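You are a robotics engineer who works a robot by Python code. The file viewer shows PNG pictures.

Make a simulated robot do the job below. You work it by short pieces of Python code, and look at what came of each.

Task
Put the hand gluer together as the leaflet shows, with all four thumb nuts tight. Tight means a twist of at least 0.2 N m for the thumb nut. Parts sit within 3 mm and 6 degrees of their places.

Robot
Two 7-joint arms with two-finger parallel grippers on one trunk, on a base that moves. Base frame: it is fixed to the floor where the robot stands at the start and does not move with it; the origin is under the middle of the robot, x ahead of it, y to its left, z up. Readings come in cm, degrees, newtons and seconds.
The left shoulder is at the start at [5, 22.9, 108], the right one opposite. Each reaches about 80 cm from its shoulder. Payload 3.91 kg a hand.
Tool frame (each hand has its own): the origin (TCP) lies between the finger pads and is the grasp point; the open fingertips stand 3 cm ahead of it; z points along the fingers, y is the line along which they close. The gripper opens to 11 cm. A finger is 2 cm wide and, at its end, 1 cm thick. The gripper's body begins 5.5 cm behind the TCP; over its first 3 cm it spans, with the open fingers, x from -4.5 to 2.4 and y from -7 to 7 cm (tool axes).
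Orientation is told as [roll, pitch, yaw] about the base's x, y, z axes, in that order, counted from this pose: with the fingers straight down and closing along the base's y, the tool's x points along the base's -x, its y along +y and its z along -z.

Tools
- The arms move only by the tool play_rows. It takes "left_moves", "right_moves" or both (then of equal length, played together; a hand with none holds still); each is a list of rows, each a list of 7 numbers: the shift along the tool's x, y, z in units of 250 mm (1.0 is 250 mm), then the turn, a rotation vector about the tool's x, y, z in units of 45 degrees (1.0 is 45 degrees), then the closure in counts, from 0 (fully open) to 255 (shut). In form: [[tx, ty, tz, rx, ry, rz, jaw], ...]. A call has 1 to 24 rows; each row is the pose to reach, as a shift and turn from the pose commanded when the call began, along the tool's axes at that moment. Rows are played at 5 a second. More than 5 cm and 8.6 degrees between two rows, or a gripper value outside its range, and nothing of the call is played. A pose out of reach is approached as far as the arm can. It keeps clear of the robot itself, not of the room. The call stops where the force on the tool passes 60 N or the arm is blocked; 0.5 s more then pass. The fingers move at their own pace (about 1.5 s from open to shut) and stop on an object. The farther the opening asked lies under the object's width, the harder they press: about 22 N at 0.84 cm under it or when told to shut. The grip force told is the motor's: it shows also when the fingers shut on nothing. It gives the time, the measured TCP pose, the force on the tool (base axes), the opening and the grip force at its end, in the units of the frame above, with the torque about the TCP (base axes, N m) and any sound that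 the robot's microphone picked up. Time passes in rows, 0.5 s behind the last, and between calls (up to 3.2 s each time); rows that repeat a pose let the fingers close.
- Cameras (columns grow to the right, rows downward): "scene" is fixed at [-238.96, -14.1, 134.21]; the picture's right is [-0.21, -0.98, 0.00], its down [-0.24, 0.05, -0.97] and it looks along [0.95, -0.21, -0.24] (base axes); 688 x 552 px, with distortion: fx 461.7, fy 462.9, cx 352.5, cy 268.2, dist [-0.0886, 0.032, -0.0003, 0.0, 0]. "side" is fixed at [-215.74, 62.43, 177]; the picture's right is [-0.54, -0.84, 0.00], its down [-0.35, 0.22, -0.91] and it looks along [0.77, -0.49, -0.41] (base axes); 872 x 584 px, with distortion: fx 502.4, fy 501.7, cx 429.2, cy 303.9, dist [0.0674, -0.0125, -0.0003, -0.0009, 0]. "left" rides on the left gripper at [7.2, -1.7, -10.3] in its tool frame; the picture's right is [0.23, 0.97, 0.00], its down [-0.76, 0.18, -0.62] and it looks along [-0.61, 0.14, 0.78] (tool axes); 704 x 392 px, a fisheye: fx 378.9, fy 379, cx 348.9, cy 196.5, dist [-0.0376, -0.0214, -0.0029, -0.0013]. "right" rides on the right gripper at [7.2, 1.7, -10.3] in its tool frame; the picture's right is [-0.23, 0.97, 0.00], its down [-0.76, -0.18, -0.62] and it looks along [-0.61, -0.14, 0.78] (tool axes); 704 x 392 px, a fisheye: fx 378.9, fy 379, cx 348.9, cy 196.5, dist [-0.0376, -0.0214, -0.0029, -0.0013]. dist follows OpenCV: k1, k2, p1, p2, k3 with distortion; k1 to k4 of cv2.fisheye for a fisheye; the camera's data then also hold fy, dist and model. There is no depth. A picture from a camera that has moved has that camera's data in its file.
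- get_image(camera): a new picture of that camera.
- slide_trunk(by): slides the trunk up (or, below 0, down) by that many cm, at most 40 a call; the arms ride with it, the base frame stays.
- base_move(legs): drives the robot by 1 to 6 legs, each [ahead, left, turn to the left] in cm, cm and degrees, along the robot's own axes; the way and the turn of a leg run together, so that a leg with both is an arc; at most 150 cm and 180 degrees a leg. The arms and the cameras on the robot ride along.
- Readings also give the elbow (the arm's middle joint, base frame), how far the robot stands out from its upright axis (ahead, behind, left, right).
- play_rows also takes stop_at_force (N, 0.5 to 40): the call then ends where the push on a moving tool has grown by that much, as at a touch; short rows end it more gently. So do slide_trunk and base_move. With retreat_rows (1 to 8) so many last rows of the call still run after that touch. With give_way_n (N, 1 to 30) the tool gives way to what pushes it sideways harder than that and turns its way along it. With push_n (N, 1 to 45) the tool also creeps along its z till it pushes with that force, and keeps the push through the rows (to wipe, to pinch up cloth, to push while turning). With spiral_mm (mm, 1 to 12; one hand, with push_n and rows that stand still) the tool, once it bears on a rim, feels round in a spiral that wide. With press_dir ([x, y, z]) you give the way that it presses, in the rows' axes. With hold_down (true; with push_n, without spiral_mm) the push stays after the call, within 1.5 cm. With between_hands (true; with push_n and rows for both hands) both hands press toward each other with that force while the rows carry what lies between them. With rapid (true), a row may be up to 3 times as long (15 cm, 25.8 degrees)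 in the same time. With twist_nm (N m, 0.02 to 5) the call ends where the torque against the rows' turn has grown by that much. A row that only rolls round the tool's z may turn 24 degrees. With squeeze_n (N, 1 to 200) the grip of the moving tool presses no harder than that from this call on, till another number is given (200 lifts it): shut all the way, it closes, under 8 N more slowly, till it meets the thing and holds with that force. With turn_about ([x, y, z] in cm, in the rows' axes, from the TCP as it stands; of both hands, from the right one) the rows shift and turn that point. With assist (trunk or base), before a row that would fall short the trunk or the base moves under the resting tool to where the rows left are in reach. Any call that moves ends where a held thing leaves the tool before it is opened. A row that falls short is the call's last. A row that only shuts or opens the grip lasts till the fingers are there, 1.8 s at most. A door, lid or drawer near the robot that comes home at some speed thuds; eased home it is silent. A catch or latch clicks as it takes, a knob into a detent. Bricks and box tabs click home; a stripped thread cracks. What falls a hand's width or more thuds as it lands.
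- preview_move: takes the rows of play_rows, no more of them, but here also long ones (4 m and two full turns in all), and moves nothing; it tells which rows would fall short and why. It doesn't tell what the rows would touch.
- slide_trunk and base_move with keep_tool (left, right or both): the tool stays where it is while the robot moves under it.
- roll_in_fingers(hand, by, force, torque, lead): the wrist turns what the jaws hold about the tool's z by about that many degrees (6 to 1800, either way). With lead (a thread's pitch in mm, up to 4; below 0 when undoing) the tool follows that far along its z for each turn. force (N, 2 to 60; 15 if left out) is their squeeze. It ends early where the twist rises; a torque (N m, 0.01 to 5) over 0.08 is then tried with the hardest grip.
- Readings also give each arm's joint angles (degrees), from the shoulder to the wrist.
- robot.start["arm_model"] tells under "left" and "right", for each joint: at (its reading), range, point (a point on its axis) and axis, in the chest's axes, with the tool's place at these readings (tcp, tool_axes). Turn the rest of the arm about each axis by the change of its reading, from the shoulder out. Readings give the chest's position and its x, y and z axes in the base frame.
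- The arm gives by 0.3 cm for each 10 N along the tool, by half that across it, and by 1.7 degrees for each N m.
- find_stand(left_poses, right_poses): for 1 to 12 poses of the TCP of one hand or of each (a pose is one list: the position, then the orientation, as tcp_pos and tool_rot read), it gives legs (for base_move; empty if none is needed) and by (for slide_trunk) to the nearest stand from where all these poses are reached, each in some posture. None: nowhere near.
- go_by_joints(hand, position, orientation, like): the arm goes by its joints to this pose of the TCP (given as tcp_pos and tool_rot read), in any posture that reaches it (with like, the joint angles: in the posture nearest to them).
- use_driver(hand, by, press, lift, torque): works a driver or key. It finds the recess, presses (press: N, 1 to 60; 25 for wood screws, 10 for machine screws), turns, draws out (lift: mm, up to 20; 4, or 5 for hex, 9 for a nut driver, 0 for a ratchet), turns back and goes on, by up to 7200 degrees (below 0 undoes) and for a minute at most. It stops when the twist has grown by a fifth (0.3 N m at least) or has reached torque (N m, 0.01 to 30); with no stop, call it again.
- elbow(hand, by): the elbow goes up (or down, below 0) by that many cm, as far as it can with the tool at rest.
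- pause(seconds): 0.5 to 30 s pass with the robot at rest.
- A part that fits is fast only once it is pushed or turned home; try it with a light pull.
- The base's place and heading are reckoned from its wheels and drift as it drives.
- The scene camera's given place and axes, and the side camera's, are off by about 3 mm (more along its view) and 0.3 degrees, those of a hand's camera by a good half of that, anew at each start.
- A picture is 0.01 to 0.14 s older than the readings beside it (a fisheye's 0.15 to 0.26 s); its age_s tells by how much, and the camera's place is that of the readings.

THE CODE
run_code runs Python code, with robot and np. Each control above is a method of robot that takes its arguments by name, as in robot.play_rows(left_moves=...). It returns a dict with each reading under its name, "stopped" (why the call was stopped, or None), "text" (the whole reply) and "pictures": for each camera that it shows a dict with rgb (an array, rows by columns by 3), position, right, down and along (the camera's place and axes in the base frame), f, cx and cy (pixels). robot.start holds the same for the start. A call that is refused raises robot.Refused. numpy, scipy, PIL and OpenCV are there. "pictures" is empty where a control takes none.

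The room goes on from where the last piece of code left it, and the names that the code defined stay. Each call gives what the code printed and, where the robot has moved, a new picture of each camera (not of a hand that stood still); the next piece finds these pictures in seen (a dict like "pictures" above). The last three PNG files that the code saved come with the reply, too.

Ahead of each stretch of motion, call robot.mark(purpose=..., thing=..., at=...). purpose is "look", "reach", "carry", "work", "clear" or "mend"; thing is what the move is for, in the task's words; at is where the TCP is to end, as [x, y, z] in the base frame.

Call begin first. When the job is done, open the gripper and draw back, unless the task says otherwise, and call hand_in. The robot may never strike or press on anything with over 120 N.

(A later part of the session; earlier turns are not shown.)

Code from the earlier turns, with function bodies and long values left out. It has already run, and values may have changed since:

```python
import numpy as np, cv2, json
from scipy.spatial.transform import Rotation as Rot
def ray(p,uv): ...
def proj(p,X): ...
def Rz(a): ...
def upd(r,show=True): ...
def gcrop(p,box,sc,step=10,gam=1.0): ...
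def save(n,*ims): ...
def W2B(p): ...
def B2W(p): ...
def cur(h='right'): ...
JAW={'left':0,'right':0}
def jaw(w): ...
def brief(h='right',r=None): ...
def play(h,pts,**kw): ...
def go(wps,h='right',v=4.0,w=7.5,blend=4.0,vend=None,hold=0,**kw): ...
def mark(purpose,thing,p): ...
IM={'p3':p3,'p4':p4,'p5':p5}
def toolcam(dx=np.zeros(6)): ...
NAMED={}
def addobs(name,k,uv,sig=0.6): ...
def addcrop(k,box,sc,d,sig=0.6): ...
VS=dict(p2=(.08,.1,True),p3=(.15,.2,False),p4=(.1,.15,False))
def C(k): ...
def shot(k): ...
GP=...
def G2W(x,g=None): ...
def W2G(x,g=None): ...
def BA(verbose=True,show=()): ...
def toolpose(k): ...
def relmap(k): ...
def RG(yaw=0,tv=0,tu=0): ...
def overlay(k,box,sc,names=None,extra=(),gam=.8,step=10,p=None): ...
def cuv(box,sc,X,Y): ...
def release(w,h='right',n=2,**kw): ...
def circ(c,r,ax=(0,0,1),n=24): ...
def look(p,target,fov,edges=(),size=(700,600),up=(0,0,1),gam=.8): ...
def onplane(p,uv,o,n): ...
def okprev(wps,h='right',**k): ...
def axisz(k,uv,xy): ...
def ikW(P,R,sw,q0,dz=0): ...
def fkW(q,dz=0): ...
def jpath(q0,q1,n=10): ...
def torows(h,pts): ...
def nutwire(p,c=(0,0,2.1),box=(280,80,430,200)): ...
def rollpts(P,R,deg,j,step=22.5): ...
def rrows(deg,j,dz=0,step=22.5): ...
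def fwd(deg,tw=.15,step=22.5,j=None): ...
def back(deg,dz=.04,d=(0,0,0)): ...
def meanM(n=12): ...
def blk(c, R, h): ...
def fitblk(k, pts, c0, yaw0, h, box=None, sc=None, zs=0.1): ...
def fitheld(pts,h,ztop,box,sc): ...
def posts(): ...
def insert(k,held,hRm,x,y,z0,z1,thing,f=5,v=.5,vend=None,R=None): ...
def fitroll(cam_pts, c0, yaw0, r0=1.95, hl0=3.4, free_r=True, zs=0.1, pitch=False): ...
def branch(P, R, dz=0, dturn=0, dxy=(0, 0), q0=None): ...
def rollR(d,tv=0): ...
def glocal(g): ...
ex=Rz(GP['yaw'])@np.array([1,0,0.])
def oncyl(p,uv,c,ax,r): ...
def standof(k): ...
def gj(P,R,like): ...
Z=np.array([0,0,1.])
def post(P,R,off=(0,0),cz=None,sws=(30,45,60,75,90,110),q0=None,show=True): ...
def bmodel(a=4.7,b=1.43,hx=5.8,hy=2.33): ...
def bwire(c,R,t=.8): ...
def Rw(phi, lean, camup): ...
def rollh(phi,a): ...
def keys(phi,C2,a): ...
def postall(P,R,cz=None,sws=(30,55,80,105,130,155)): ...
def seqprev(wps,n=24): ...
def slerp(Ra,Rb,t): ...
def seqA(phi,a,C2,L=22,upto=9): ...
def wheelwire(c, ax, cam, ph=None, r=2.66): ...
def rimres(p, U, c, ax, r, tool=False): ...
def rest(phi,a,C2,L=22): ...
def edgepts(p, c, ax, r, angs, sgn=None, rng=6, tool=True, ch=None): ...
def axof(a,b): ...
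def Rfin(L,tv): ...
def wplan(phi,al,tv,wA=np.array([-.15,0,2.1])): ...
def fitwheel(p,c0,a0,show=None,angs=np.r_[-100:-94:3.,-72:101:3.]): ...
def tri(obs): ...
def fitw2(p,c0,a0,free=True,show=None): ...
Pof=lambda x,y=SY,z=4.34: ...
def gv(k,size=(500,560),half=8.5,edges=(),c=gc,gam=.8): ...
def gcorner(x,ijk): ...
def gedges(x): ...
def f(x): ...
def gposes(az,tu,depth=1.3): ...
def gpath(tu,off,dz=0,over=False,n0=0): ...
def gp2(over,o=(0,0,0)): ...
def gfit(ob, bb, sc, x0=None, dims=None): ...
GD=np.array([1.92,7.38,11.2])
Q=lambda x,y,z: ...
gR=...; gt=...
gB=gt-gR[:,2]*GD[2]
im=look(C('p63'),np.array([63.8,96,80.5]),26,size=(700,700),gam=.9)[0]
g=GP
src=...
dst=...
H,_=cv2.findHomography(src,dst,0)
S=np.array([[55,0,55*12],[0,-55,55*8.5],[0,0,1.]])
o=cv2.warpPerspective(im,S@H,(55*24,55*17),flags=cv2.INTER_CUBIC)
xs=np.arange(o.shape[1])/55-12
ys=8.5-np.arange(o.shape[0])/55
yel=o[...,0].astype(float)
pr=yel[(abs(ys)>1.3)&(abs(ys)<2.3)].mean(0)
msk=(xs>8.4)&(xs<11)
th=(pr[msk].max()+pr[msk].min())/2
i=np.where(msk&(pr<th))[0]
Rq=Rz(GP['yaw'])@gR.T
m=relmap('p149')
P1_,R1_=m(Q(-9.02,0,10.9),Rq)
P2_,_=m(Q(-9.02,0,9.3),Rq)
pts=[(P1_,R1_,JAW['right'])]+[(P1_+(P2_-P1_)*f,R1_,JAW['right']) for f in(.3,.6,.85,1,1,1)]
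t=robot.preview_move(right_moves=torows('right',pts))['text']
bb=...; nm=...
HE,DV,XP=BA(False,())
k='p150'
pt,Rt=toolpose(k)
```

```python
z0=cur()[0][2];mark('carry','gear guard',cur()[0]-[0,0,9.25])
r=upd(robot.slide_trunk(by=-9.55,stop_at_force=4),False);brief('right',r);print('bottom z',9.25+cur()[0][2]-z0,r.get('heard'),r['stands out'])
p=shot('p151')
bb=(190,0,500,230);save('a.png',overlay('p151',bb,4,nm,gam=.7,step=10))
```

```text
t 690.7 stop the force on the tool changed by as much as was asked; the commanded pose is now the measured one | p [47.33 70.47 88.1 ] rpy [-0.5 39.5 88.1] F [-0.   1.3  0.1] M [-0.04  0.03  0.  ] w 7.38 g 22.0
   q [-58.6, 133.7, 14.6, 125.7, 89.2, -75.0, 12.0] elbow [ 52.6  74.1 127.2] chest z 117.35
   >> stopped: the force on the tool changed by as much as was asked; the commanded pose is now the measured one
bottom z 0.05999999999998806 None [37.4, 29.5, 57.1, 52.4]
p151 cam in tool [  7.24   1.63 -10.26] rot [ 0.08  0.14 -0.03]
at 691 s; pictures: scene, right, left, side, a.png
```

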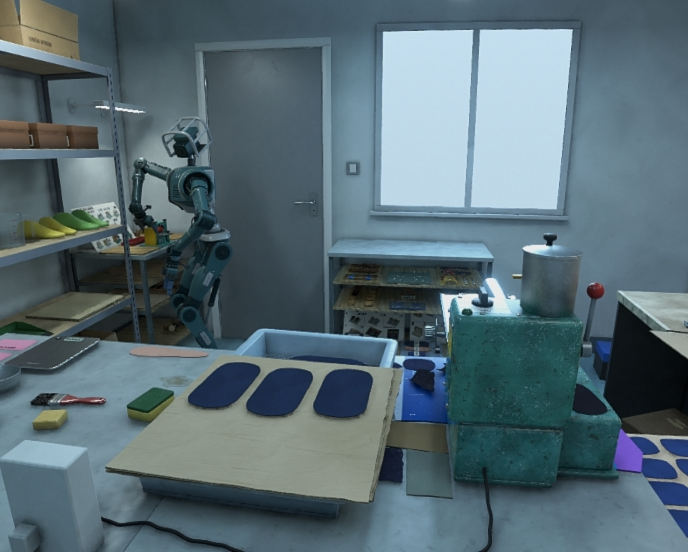

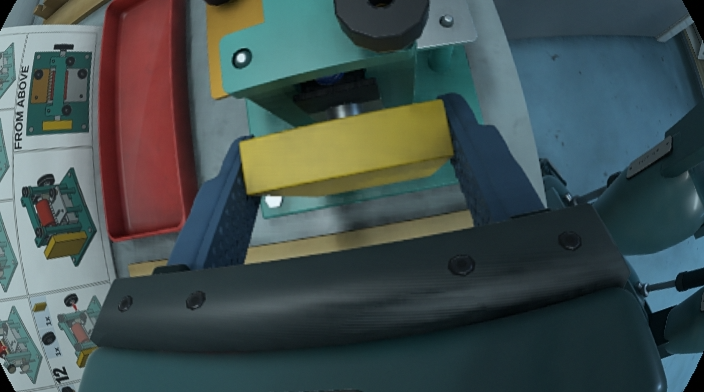

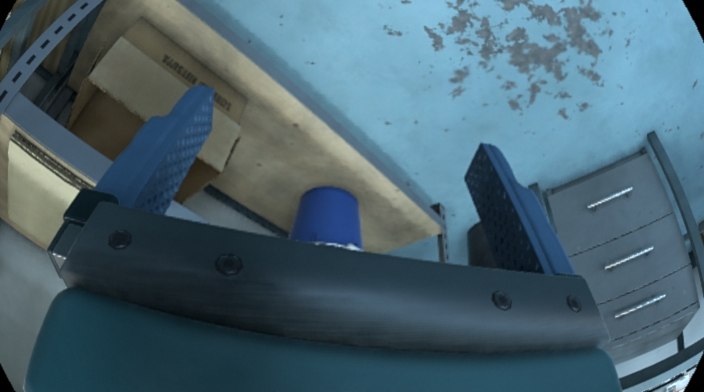

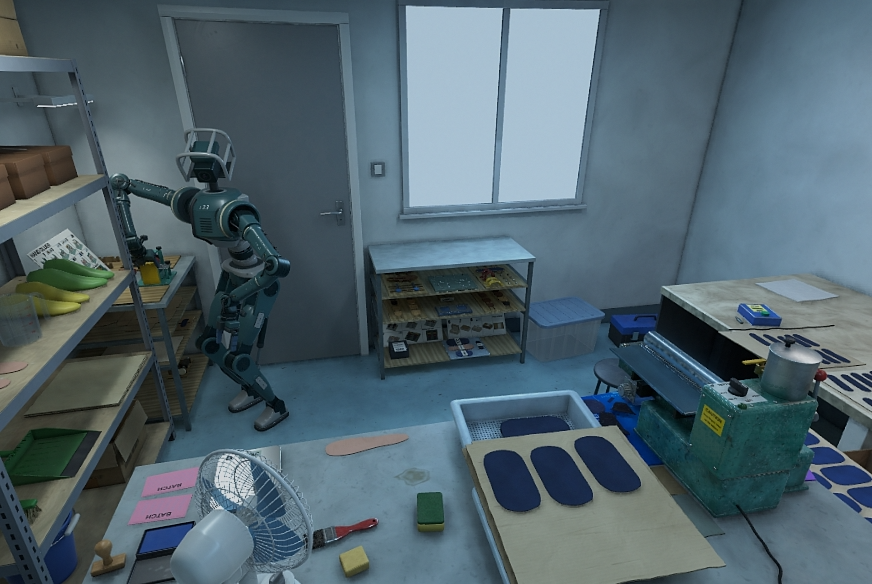

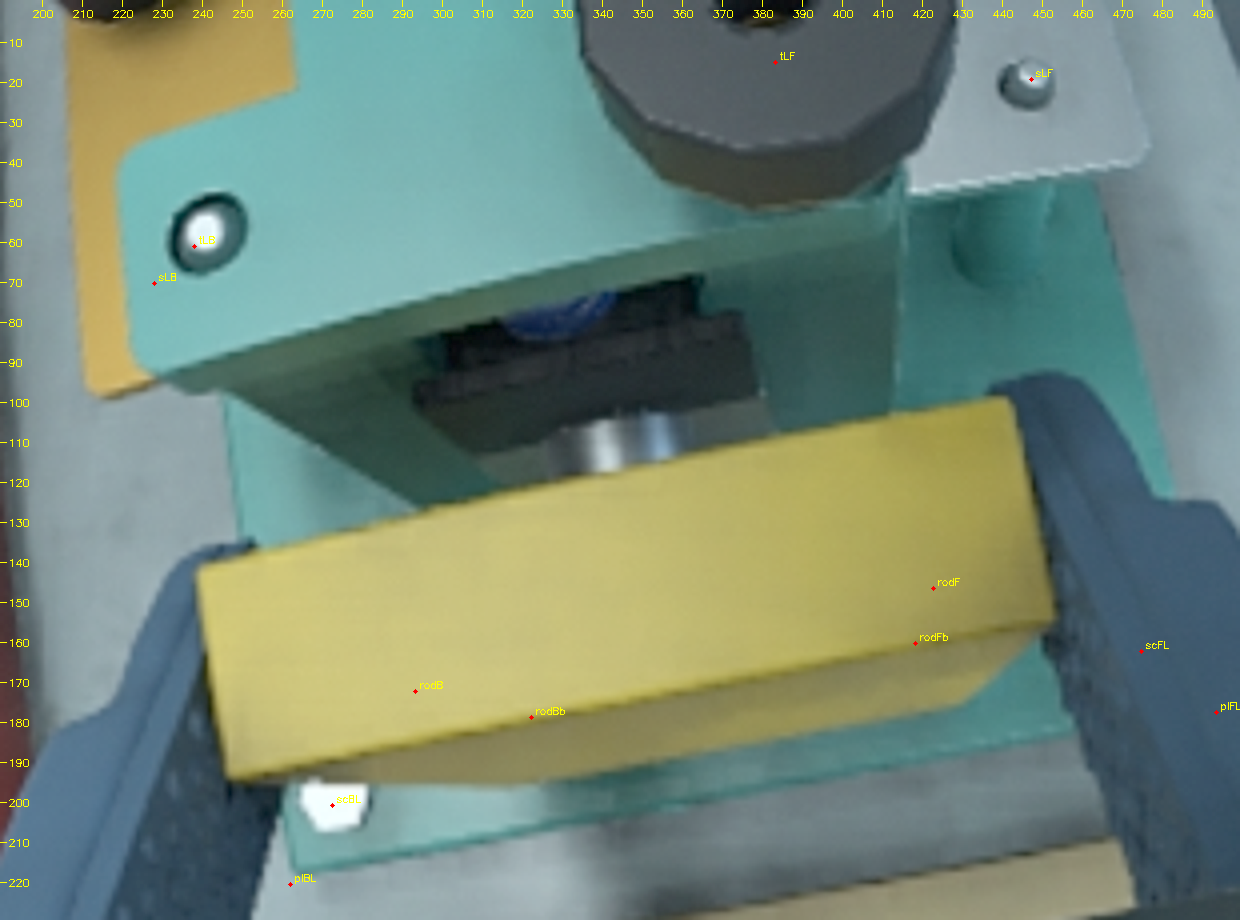

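```python
addcrop('p151',bb,4,{'tLB':(205,231),'sLF':(1031,75),'scBL':(335,803),'plBL':(294,878)},.6)
VS['p151']=(.4,.3,False);HE,DV,XP=BA(False,());tc=toolcam(HE)
k='p151';print(DV[k],{n:np.round(proj(C(k),W2B(G2W(glocal(GP)[n])))-NAMED[n][k][0],1).tolist() for n in NAMED if k in NAMED[n]})
gt2,gR2=gfit({(1,1,1):(195,567),(1,0,1):(1010,394),(0,0,1):(1059,619),(0,1,1):(227,779),(0,1,0):(515,785),(0,0,0):(962,703)},bb,4,dims=GD)
pt,Rt=toolpose(k);gB2=gt2-gR2[:,2]*GD[2];print('bottom',W2G(pt+Rt@gB2),'top',W2G(pt+Rt@gt2),np.degrees(Rot.from_matrix(Rz(-GP['yaw'])@Rt@gR2).as_rotvec()))
best=[]
for k in IM:
    try:
        pk=C(k);X=W2B([41,96,80.5]);uv=proj(pk,X);d=X-pk['position']
        if 40<uv[0]<664 and 40<uv[1]<200 and d@pk['along']>0: best.append((round(float(np.linalg.norm(d)),1),k,np.round(uv).tolist()))
    except Exception: pass
best=sorted(best);print(best[:6])
save('a.png',*[look(C(k),np.array([41.5,96,80.5]),2*np.degrees(np.arctan(6.5/d)),size=(650,650),gam=.9)[0] for d,k,_ in best[:2]])
pc,Rc=cur()
print(robot.preview_move(right_moves=torows('right',[(pc-Z*d,Rc,JAW['right']) for d in(.2,.4,.6)]))['text'])
```

```text
[-0.13  0.15  0.08 -0.19 -0.15 -0.09] {'plBL': [-0.1, 0.2], 'sLF': [0.2, -0.0], 'tLB': [-0.1, 0.2], 'scBL': [0.1, -0.6]}
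[ 0.86 -0.03  0.61 -0.31 -0.19  0.06] [ 0.3  0.6  0.1  0.7 -0.1 -0.6 -0.2 -0.6 -1.2  0.2  1.2 -0.4]
bottom [-8.95 -0.    0.06] top [-8.96  0.   11.26] [-0.   -0.04 -0.35]
[(20.3, 'p119', [114.0, 185.0]), (38.7, 'p85', [650.0, 79.0]), (47.9, 'p3', [188.0, 92.0]), (49.5, 'p143', [196.0, 179.0]), (49.6, 'p142', [194.0, 179.0]), (50.7, 'p141', [199.0, 181.0])]
every row is in reach
at 691 s; pictures: scene, side, a.png
```

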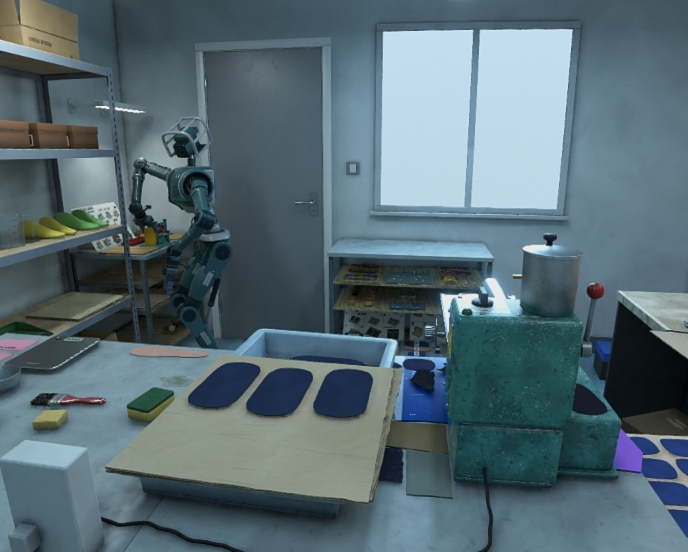

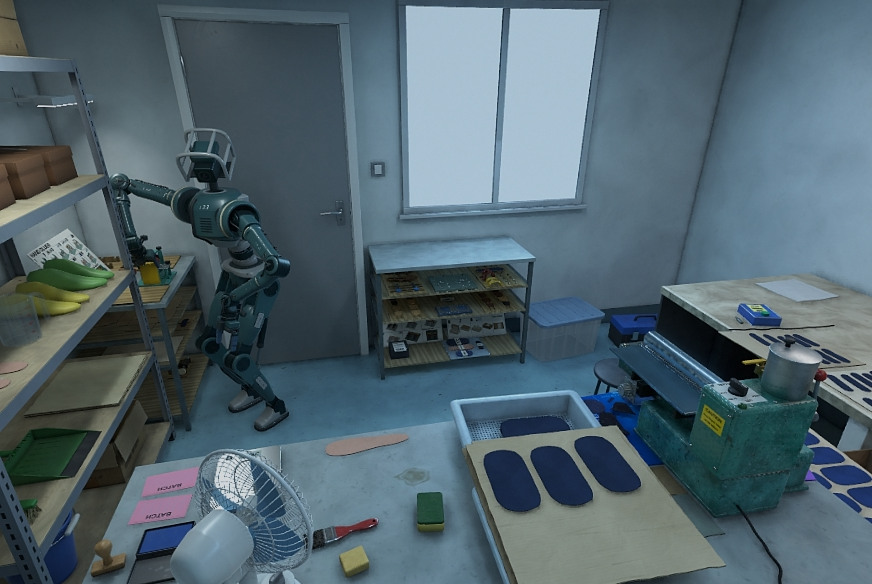

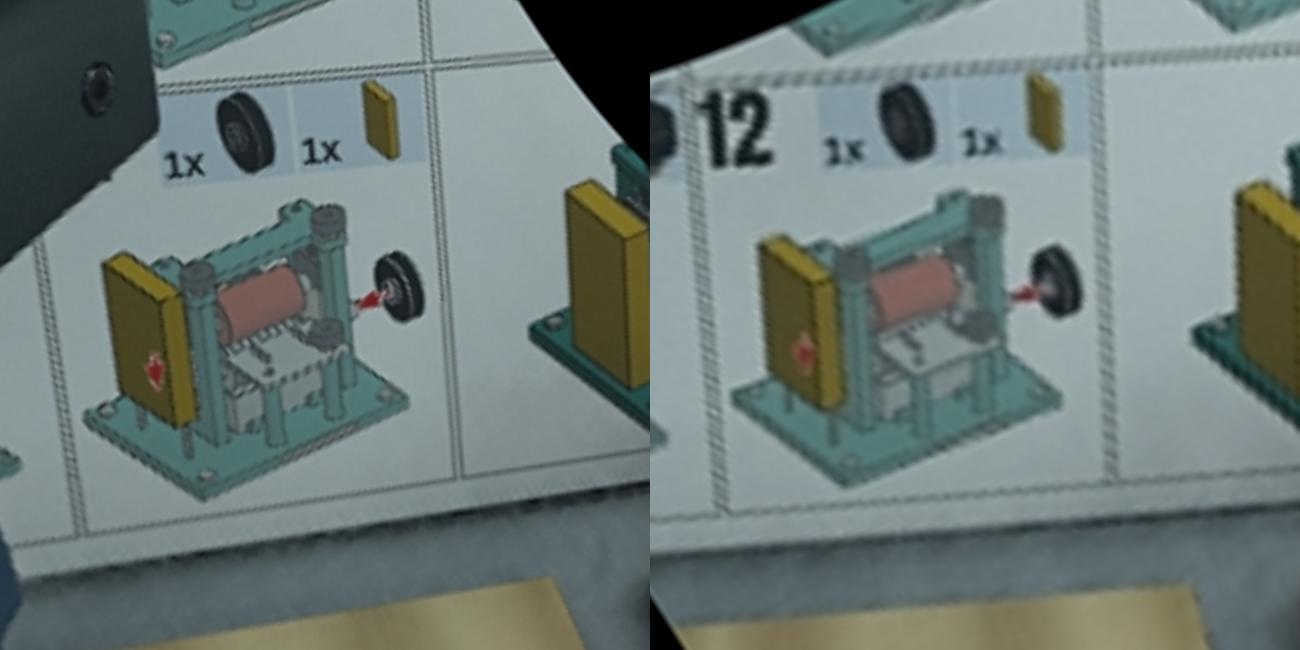

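```python
pc,Rc=cur();mark('work','gear guard',pc)
r=play('right',[(pc-Z*d,Rc,JAW['right']) for d in(.15,.3,.45,.6,.7)],stop_at_force=11);print(cur()[0]-pc,r.get('heard'))
p=shot('p152')
save('a.png',overlay('p152',bb,4,nm,gam=.7,step=10))
```

```text
t 692.1 stop stopped in row 4 (right hand): the force on the tool changed by as much as was asked; the commanded pose now lies on the row's line, as far along as the tool got | p [47.27 70.5  88.07] rpy [-0.3 39.9 88.4] F [0.2 0.1 0.6] M [-0.03  0.03  0.02] w 7.38 g 21.8
   q [-58.9, 134.0, 14.9, 125.3, 89.6, -75.1, 11.7] elbow [ 52.4  74.2 127. ] chest z 117.34
   >> right joints allow a turn about the tool's z of: [160.0, -180.0]
   >> stopped in row 4 (right hand): the force on the tool changed by as much as was asked; the commanded pose now lies on the row's line, as far along as the tool got
[-0.06  0.03 -0.03] None
p152 cam in tool [  7.31   1.58 -10.37] rot [0.12 0.04 0.08]
at 692 s; pictures: scene, side, a.png
```

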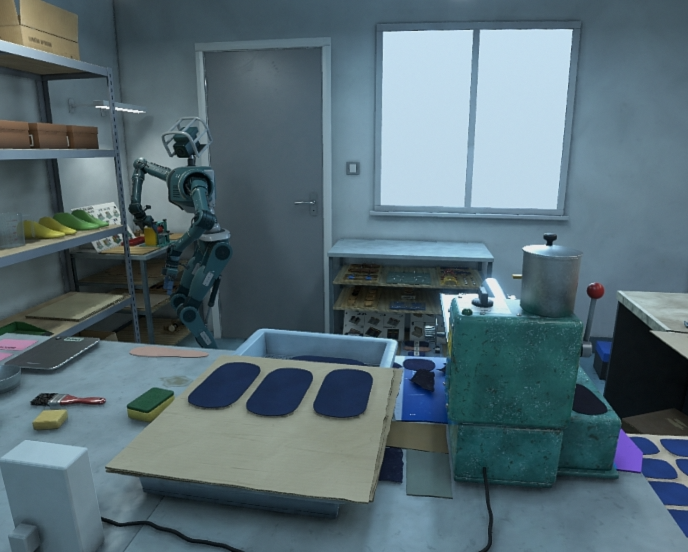

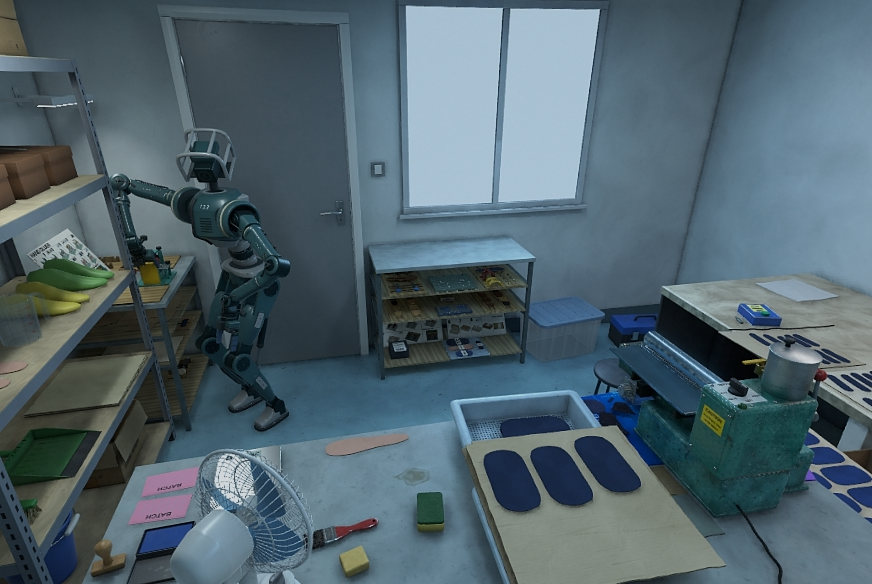

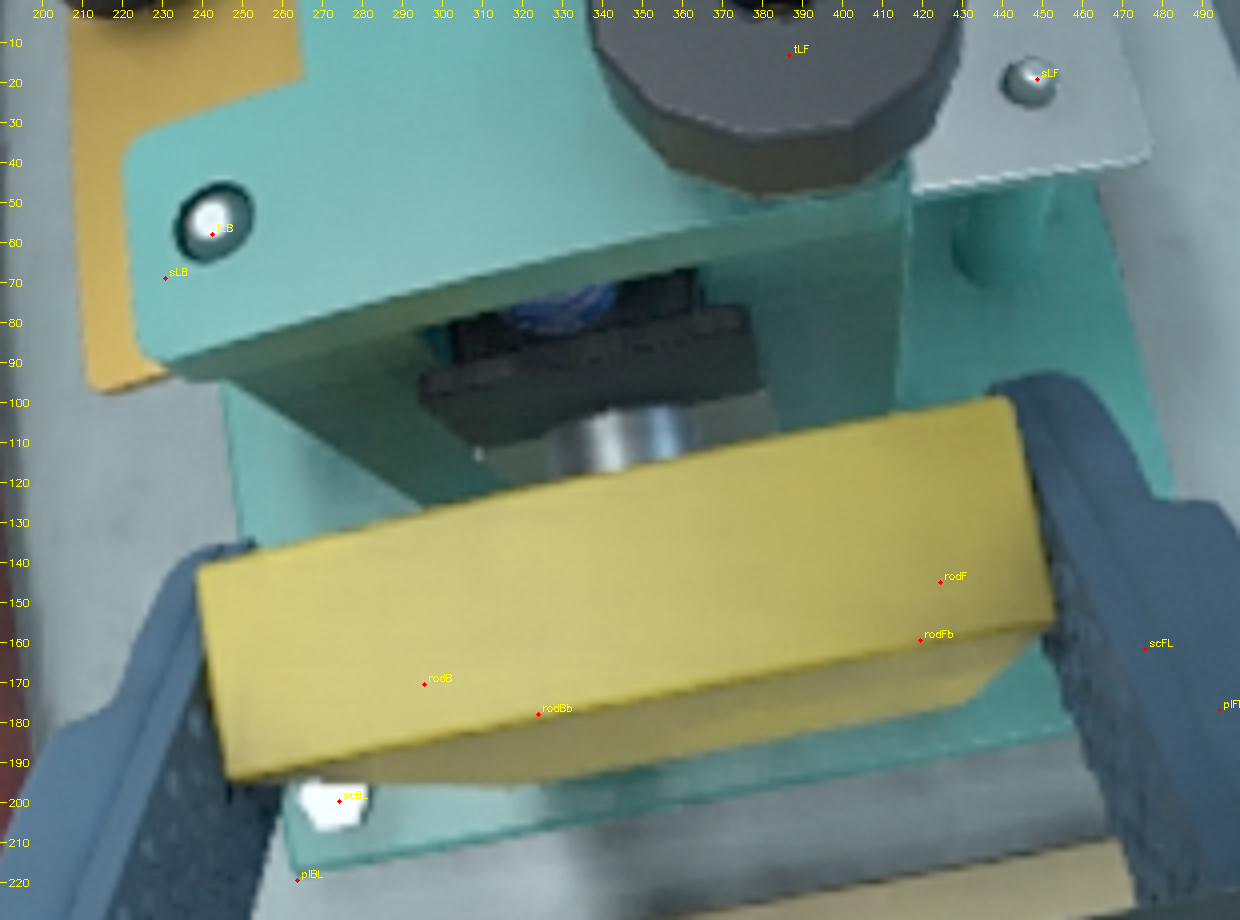

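```python
pc,Rc=cur();Re=RG(90,0,45)
wps=[(pc-.3*Rc[:,2],Rc,jaw(8.9)),(pc-2.5*Rc[:,2]+[0,0,1.5],Rc,jaw(10.5)),(pc+[0.5,0,8],Re,jaw(11))]
if okprev(wps,v=2.5,blend=1.5):
    mark('clear','gear guard',wps[-1][0]+[0,0,10])
    r=release(8.5,n=1)
    r=go(wps,v=2.5,blend=1.5)
    if not r['stopped']:
        r=upd(robot.slide_trunk(by=10),False);brief('right',r)
    p=shot('p153');cp=B2W(p['position']);print(cp)
    gl=glocal(GP);nm={n:G2W(gl[n]) for n in gl if n.startswith(('sc','pl','nut','t','sL'))}
    bb=(240,0,500,250);save('a.png',overlay('p153',bb,4.2,nm,gam=.75,step=10))
```

```text
7 rows: every row is in reach
t 692.6 stop None | p [47.19 70.4  88.03] rpy [-0.2 39.5 88.5] F [ 0.2 -0.6  0.2] M [-0.01 -0.04 -0.04] w 8.5 g 0.0
   q [-58.5, 133.6, 14.7, 125.7, 89.3, -74.9, 11.7] elbow [ 52.7  74.3 127.2] chest z 117.35
   >> right_mean force: [0.06, -0.09, 0.08]
   >> right joints allow a turn about the tool's z of: [160.0, -180.0]
t 694.2 stop None | p [47.97 70.54 96.13] rpy [-0.4 45.  88.4] F [ 0.2 -0.2  0.8] M [-0.04  0.03 -0.02] w 10.91 g 0.0
   q [-43.2, 133.6, 12.6, 130.4, 98.5, -86.5, 6.4] elbow [ 54.6  71.7 131.4] chest z 117.35
   >> right joints allow a turn about the tool's z of: [160.0, -180.0]
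t 696.0 stop None | p [ 47.87  70.54 106.16] rpy [-0.4 45.2 88.5] F [0.1 0.7 0.7] M [ 0.01 -0.01  0.01] w 10.91 g 0.0
   q [-43.4, 133.5, 12.6, 130.3, 98.3, -86.5, 6.4] elbow [ 54.3  71.4 141.9] chest z 127.39
p153 cam in tool [  7.24   1.58 -10.28] rot [0.15 0.04 0.2 ]
[ 45.7   68.88 118.51]
at 696 s; pictures: scene, right, left, side, a.png
```

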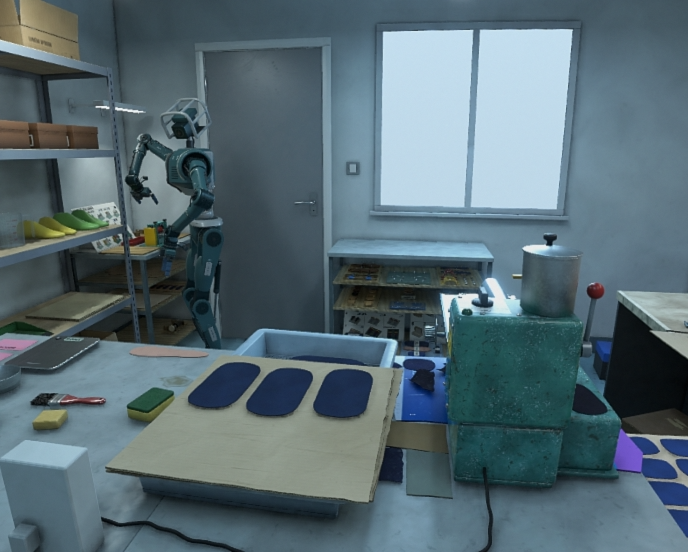

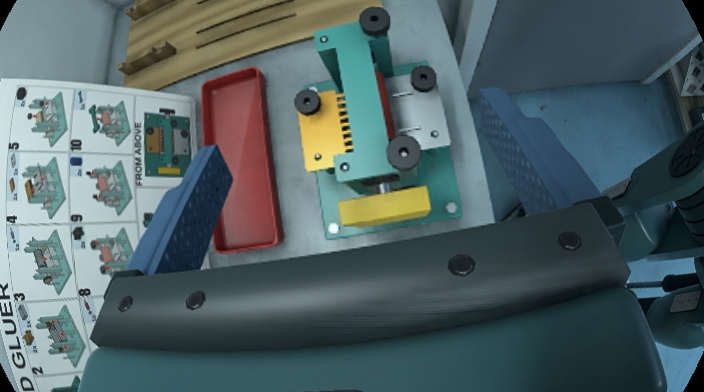

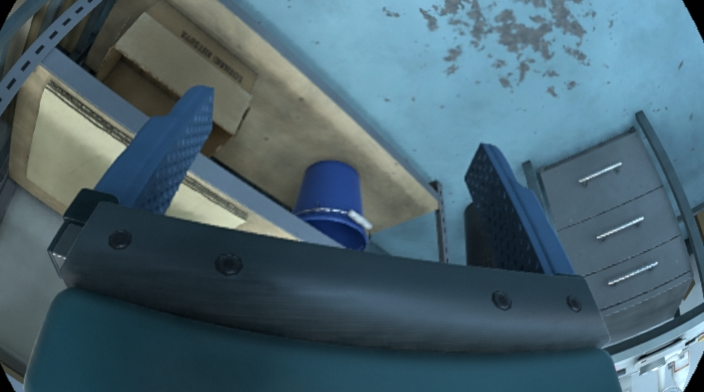

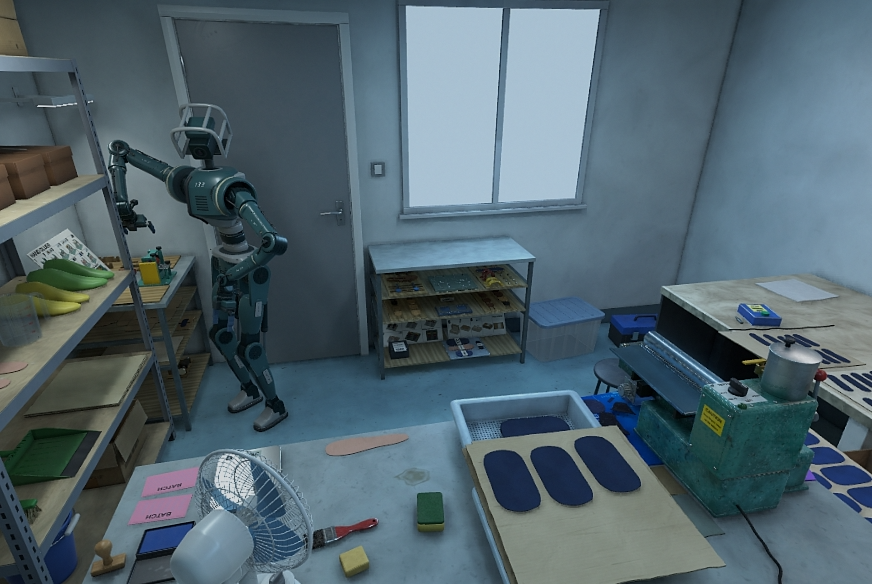

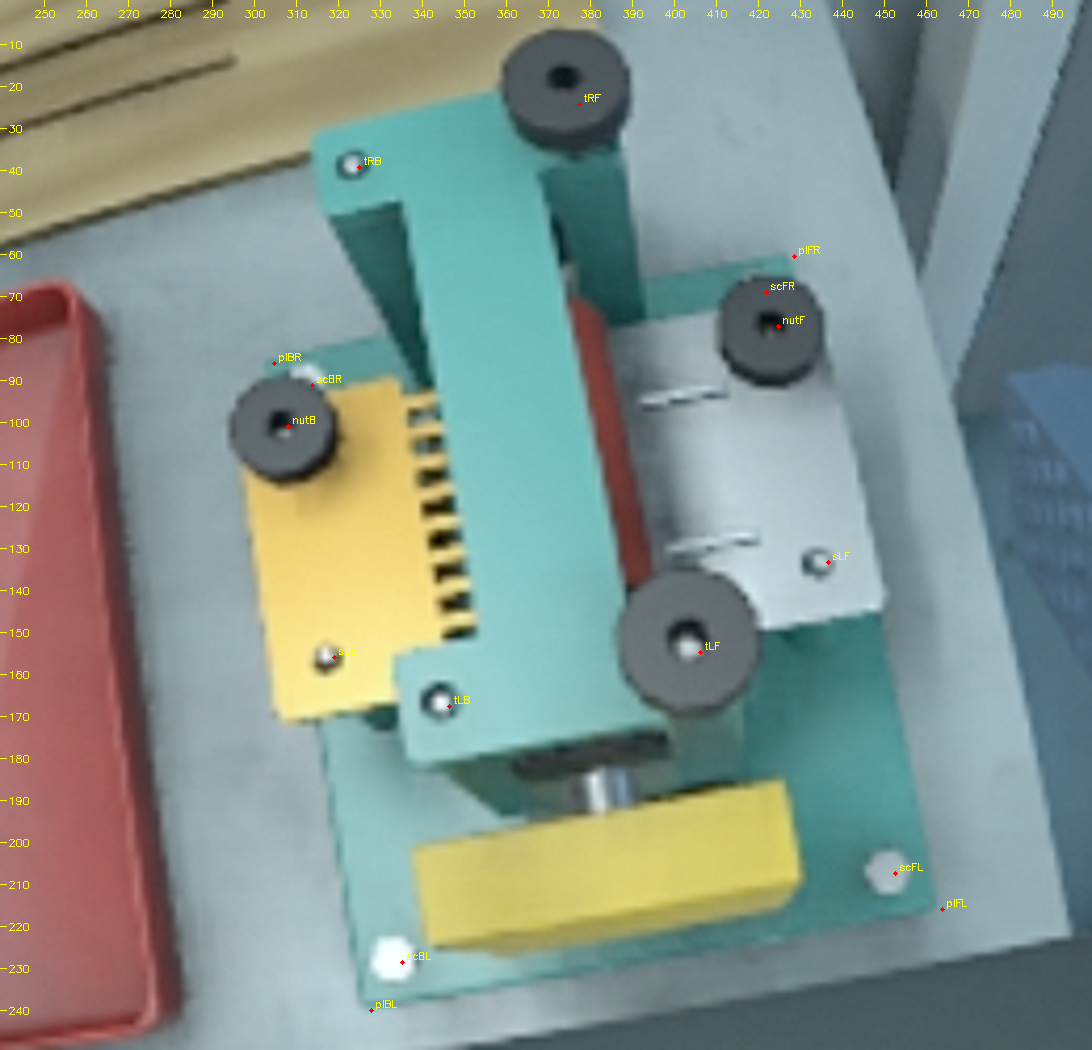

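```python
addcrop('p153',bb,4.2,{'nutB':(280,422),'nutF':(770,322),'sLB':(326,655),'tLB':(441,703),'tRB':(352,165),'sLF':(820,561),'tLF':(689,648),'scBL':(393,958),'scFL':(887,871),'plBL':(361,1007),'plFL':(933,906)},.6)
VS['p153']=(.4,.3,False);VS['p144']=(.4,.3,False)
_,v=look(C('p144'),G2W([8,0,6]),45,size=(800,800))
for n,q in {'scFR':(177,551),'scBR':(608,500),'plFR':(140,598),'plBR':(652,535),'tRB':(491,84),'nutB':(571,218),'sLF':(181,205)}.items():
    d=ray(v,q);addobs(n,'p144',proj(C('p144'),v['position']+20*d/np.linalg.norm(d)),.8)
HE,DV,XP=BA(False,());tc=toolcam(HE)
for k in('p153','p144'): print(k,DV[k],{n:np.round(proj(C(k),W2B(G2W(glocal(GP)[n])))-NAMED[n][k][0],1).tolist() for n in NAMED if k in NAMED[n]})
top_=[W2G(onplane(C('p153'),cuv(bb,4.2,*q),G2W([0,0,11.22]),Z)) for q in((413,850),(785,779),(803,880),(427,948))];print('guard top',np.round(top_,2).tolist(),np.mean(top_,0))
print('guard foot',[np.round(W2G(onplane(C('p153'),cuv(bb,4.2,*q),G2W([0,0,0]),Z)),2).tolist() for q in((500,957),(790,906))])
pk=C('p144');cp=B2W(pk['position']);ims=[]
for x0 in(8.85,9.05):
    ed=circ(G2W([x0,0,4.37]),2.65,ex)+circ(G2W([x0+.9,0,4.37]),2.65,ex)+circ(G2W([x0+1.25,0,4.37]),.77,ex)
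    ims.append(look(pk,G2W([9.4,0,4.4]),17,ed,size=(600,600),gam=.5)[0])
save('a.png',*ims)
ps=robot.get_image(camera='side')['pictures']['side'];pq=robot.get_image(camera='scene')['pictures']['scene']
save('b.png',gcrop(ps,(90,225,210,315),6,20,.75),gcrop(pq,(100,195,200,285),6,20,.75))
```

```text
p153 [-0.08 -0.08  0.01 -0.12  0.15  0.08] {'scFL': [-0.2, -0.0], 'plBL': [0.4, -0.0], 'sLF': [-0.1, -0.4], 'sLB': [0.0, -0.2], 'tLF': [0.3, 0.1], 'tLB': [-0.4, -0.1], 'tRB': [-0.2, -0.2], 'scBL': [0.1, 0.1], 'plFL': [0.0, 0.2], 'nutF': [0.1, 0.4], 'nutB': [0.1, 0.3]}
p144 [-0.02 -0.09  0.19 -0.03  0.02  0.06] {'scFR': [-0.2, -0.6], 'scBR': [-0.0, -0.6], 'plFR': [0.2, 1.1], 'sLF': [0.5, 0.2], 'tRB': [-0.0, 0.2], 'plBR': [-0.6, 1.1], 'nutB': [0.2, -1.4]}
guard top [[-8.11, 3.64, 11.22], [-8.05, -3.71, 11.22], [-10.02, -3.7, 11.22], [-10.05, 3.68, 11.22]] [-9.06 -0.02 11.22]
guard foot [[-10.01, 3.81, 0.0], [-10.01, -3.94, 0.0]]
at 696 s; pictures: a.png, b.png
```

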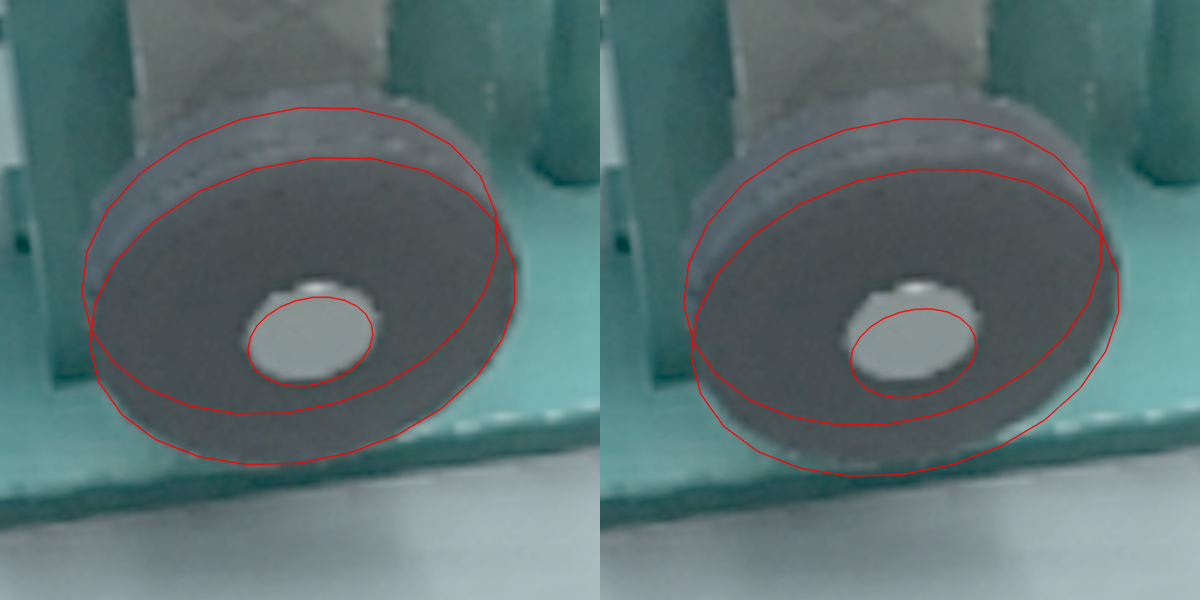

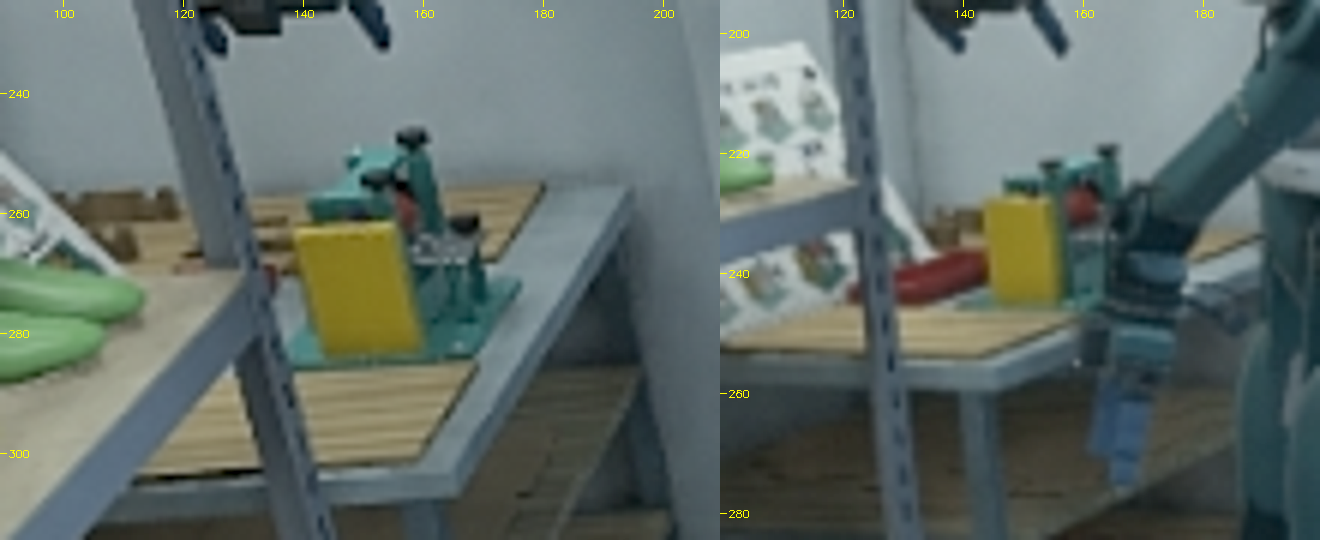

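Request:
hand_in()

```text
Handed in.
```

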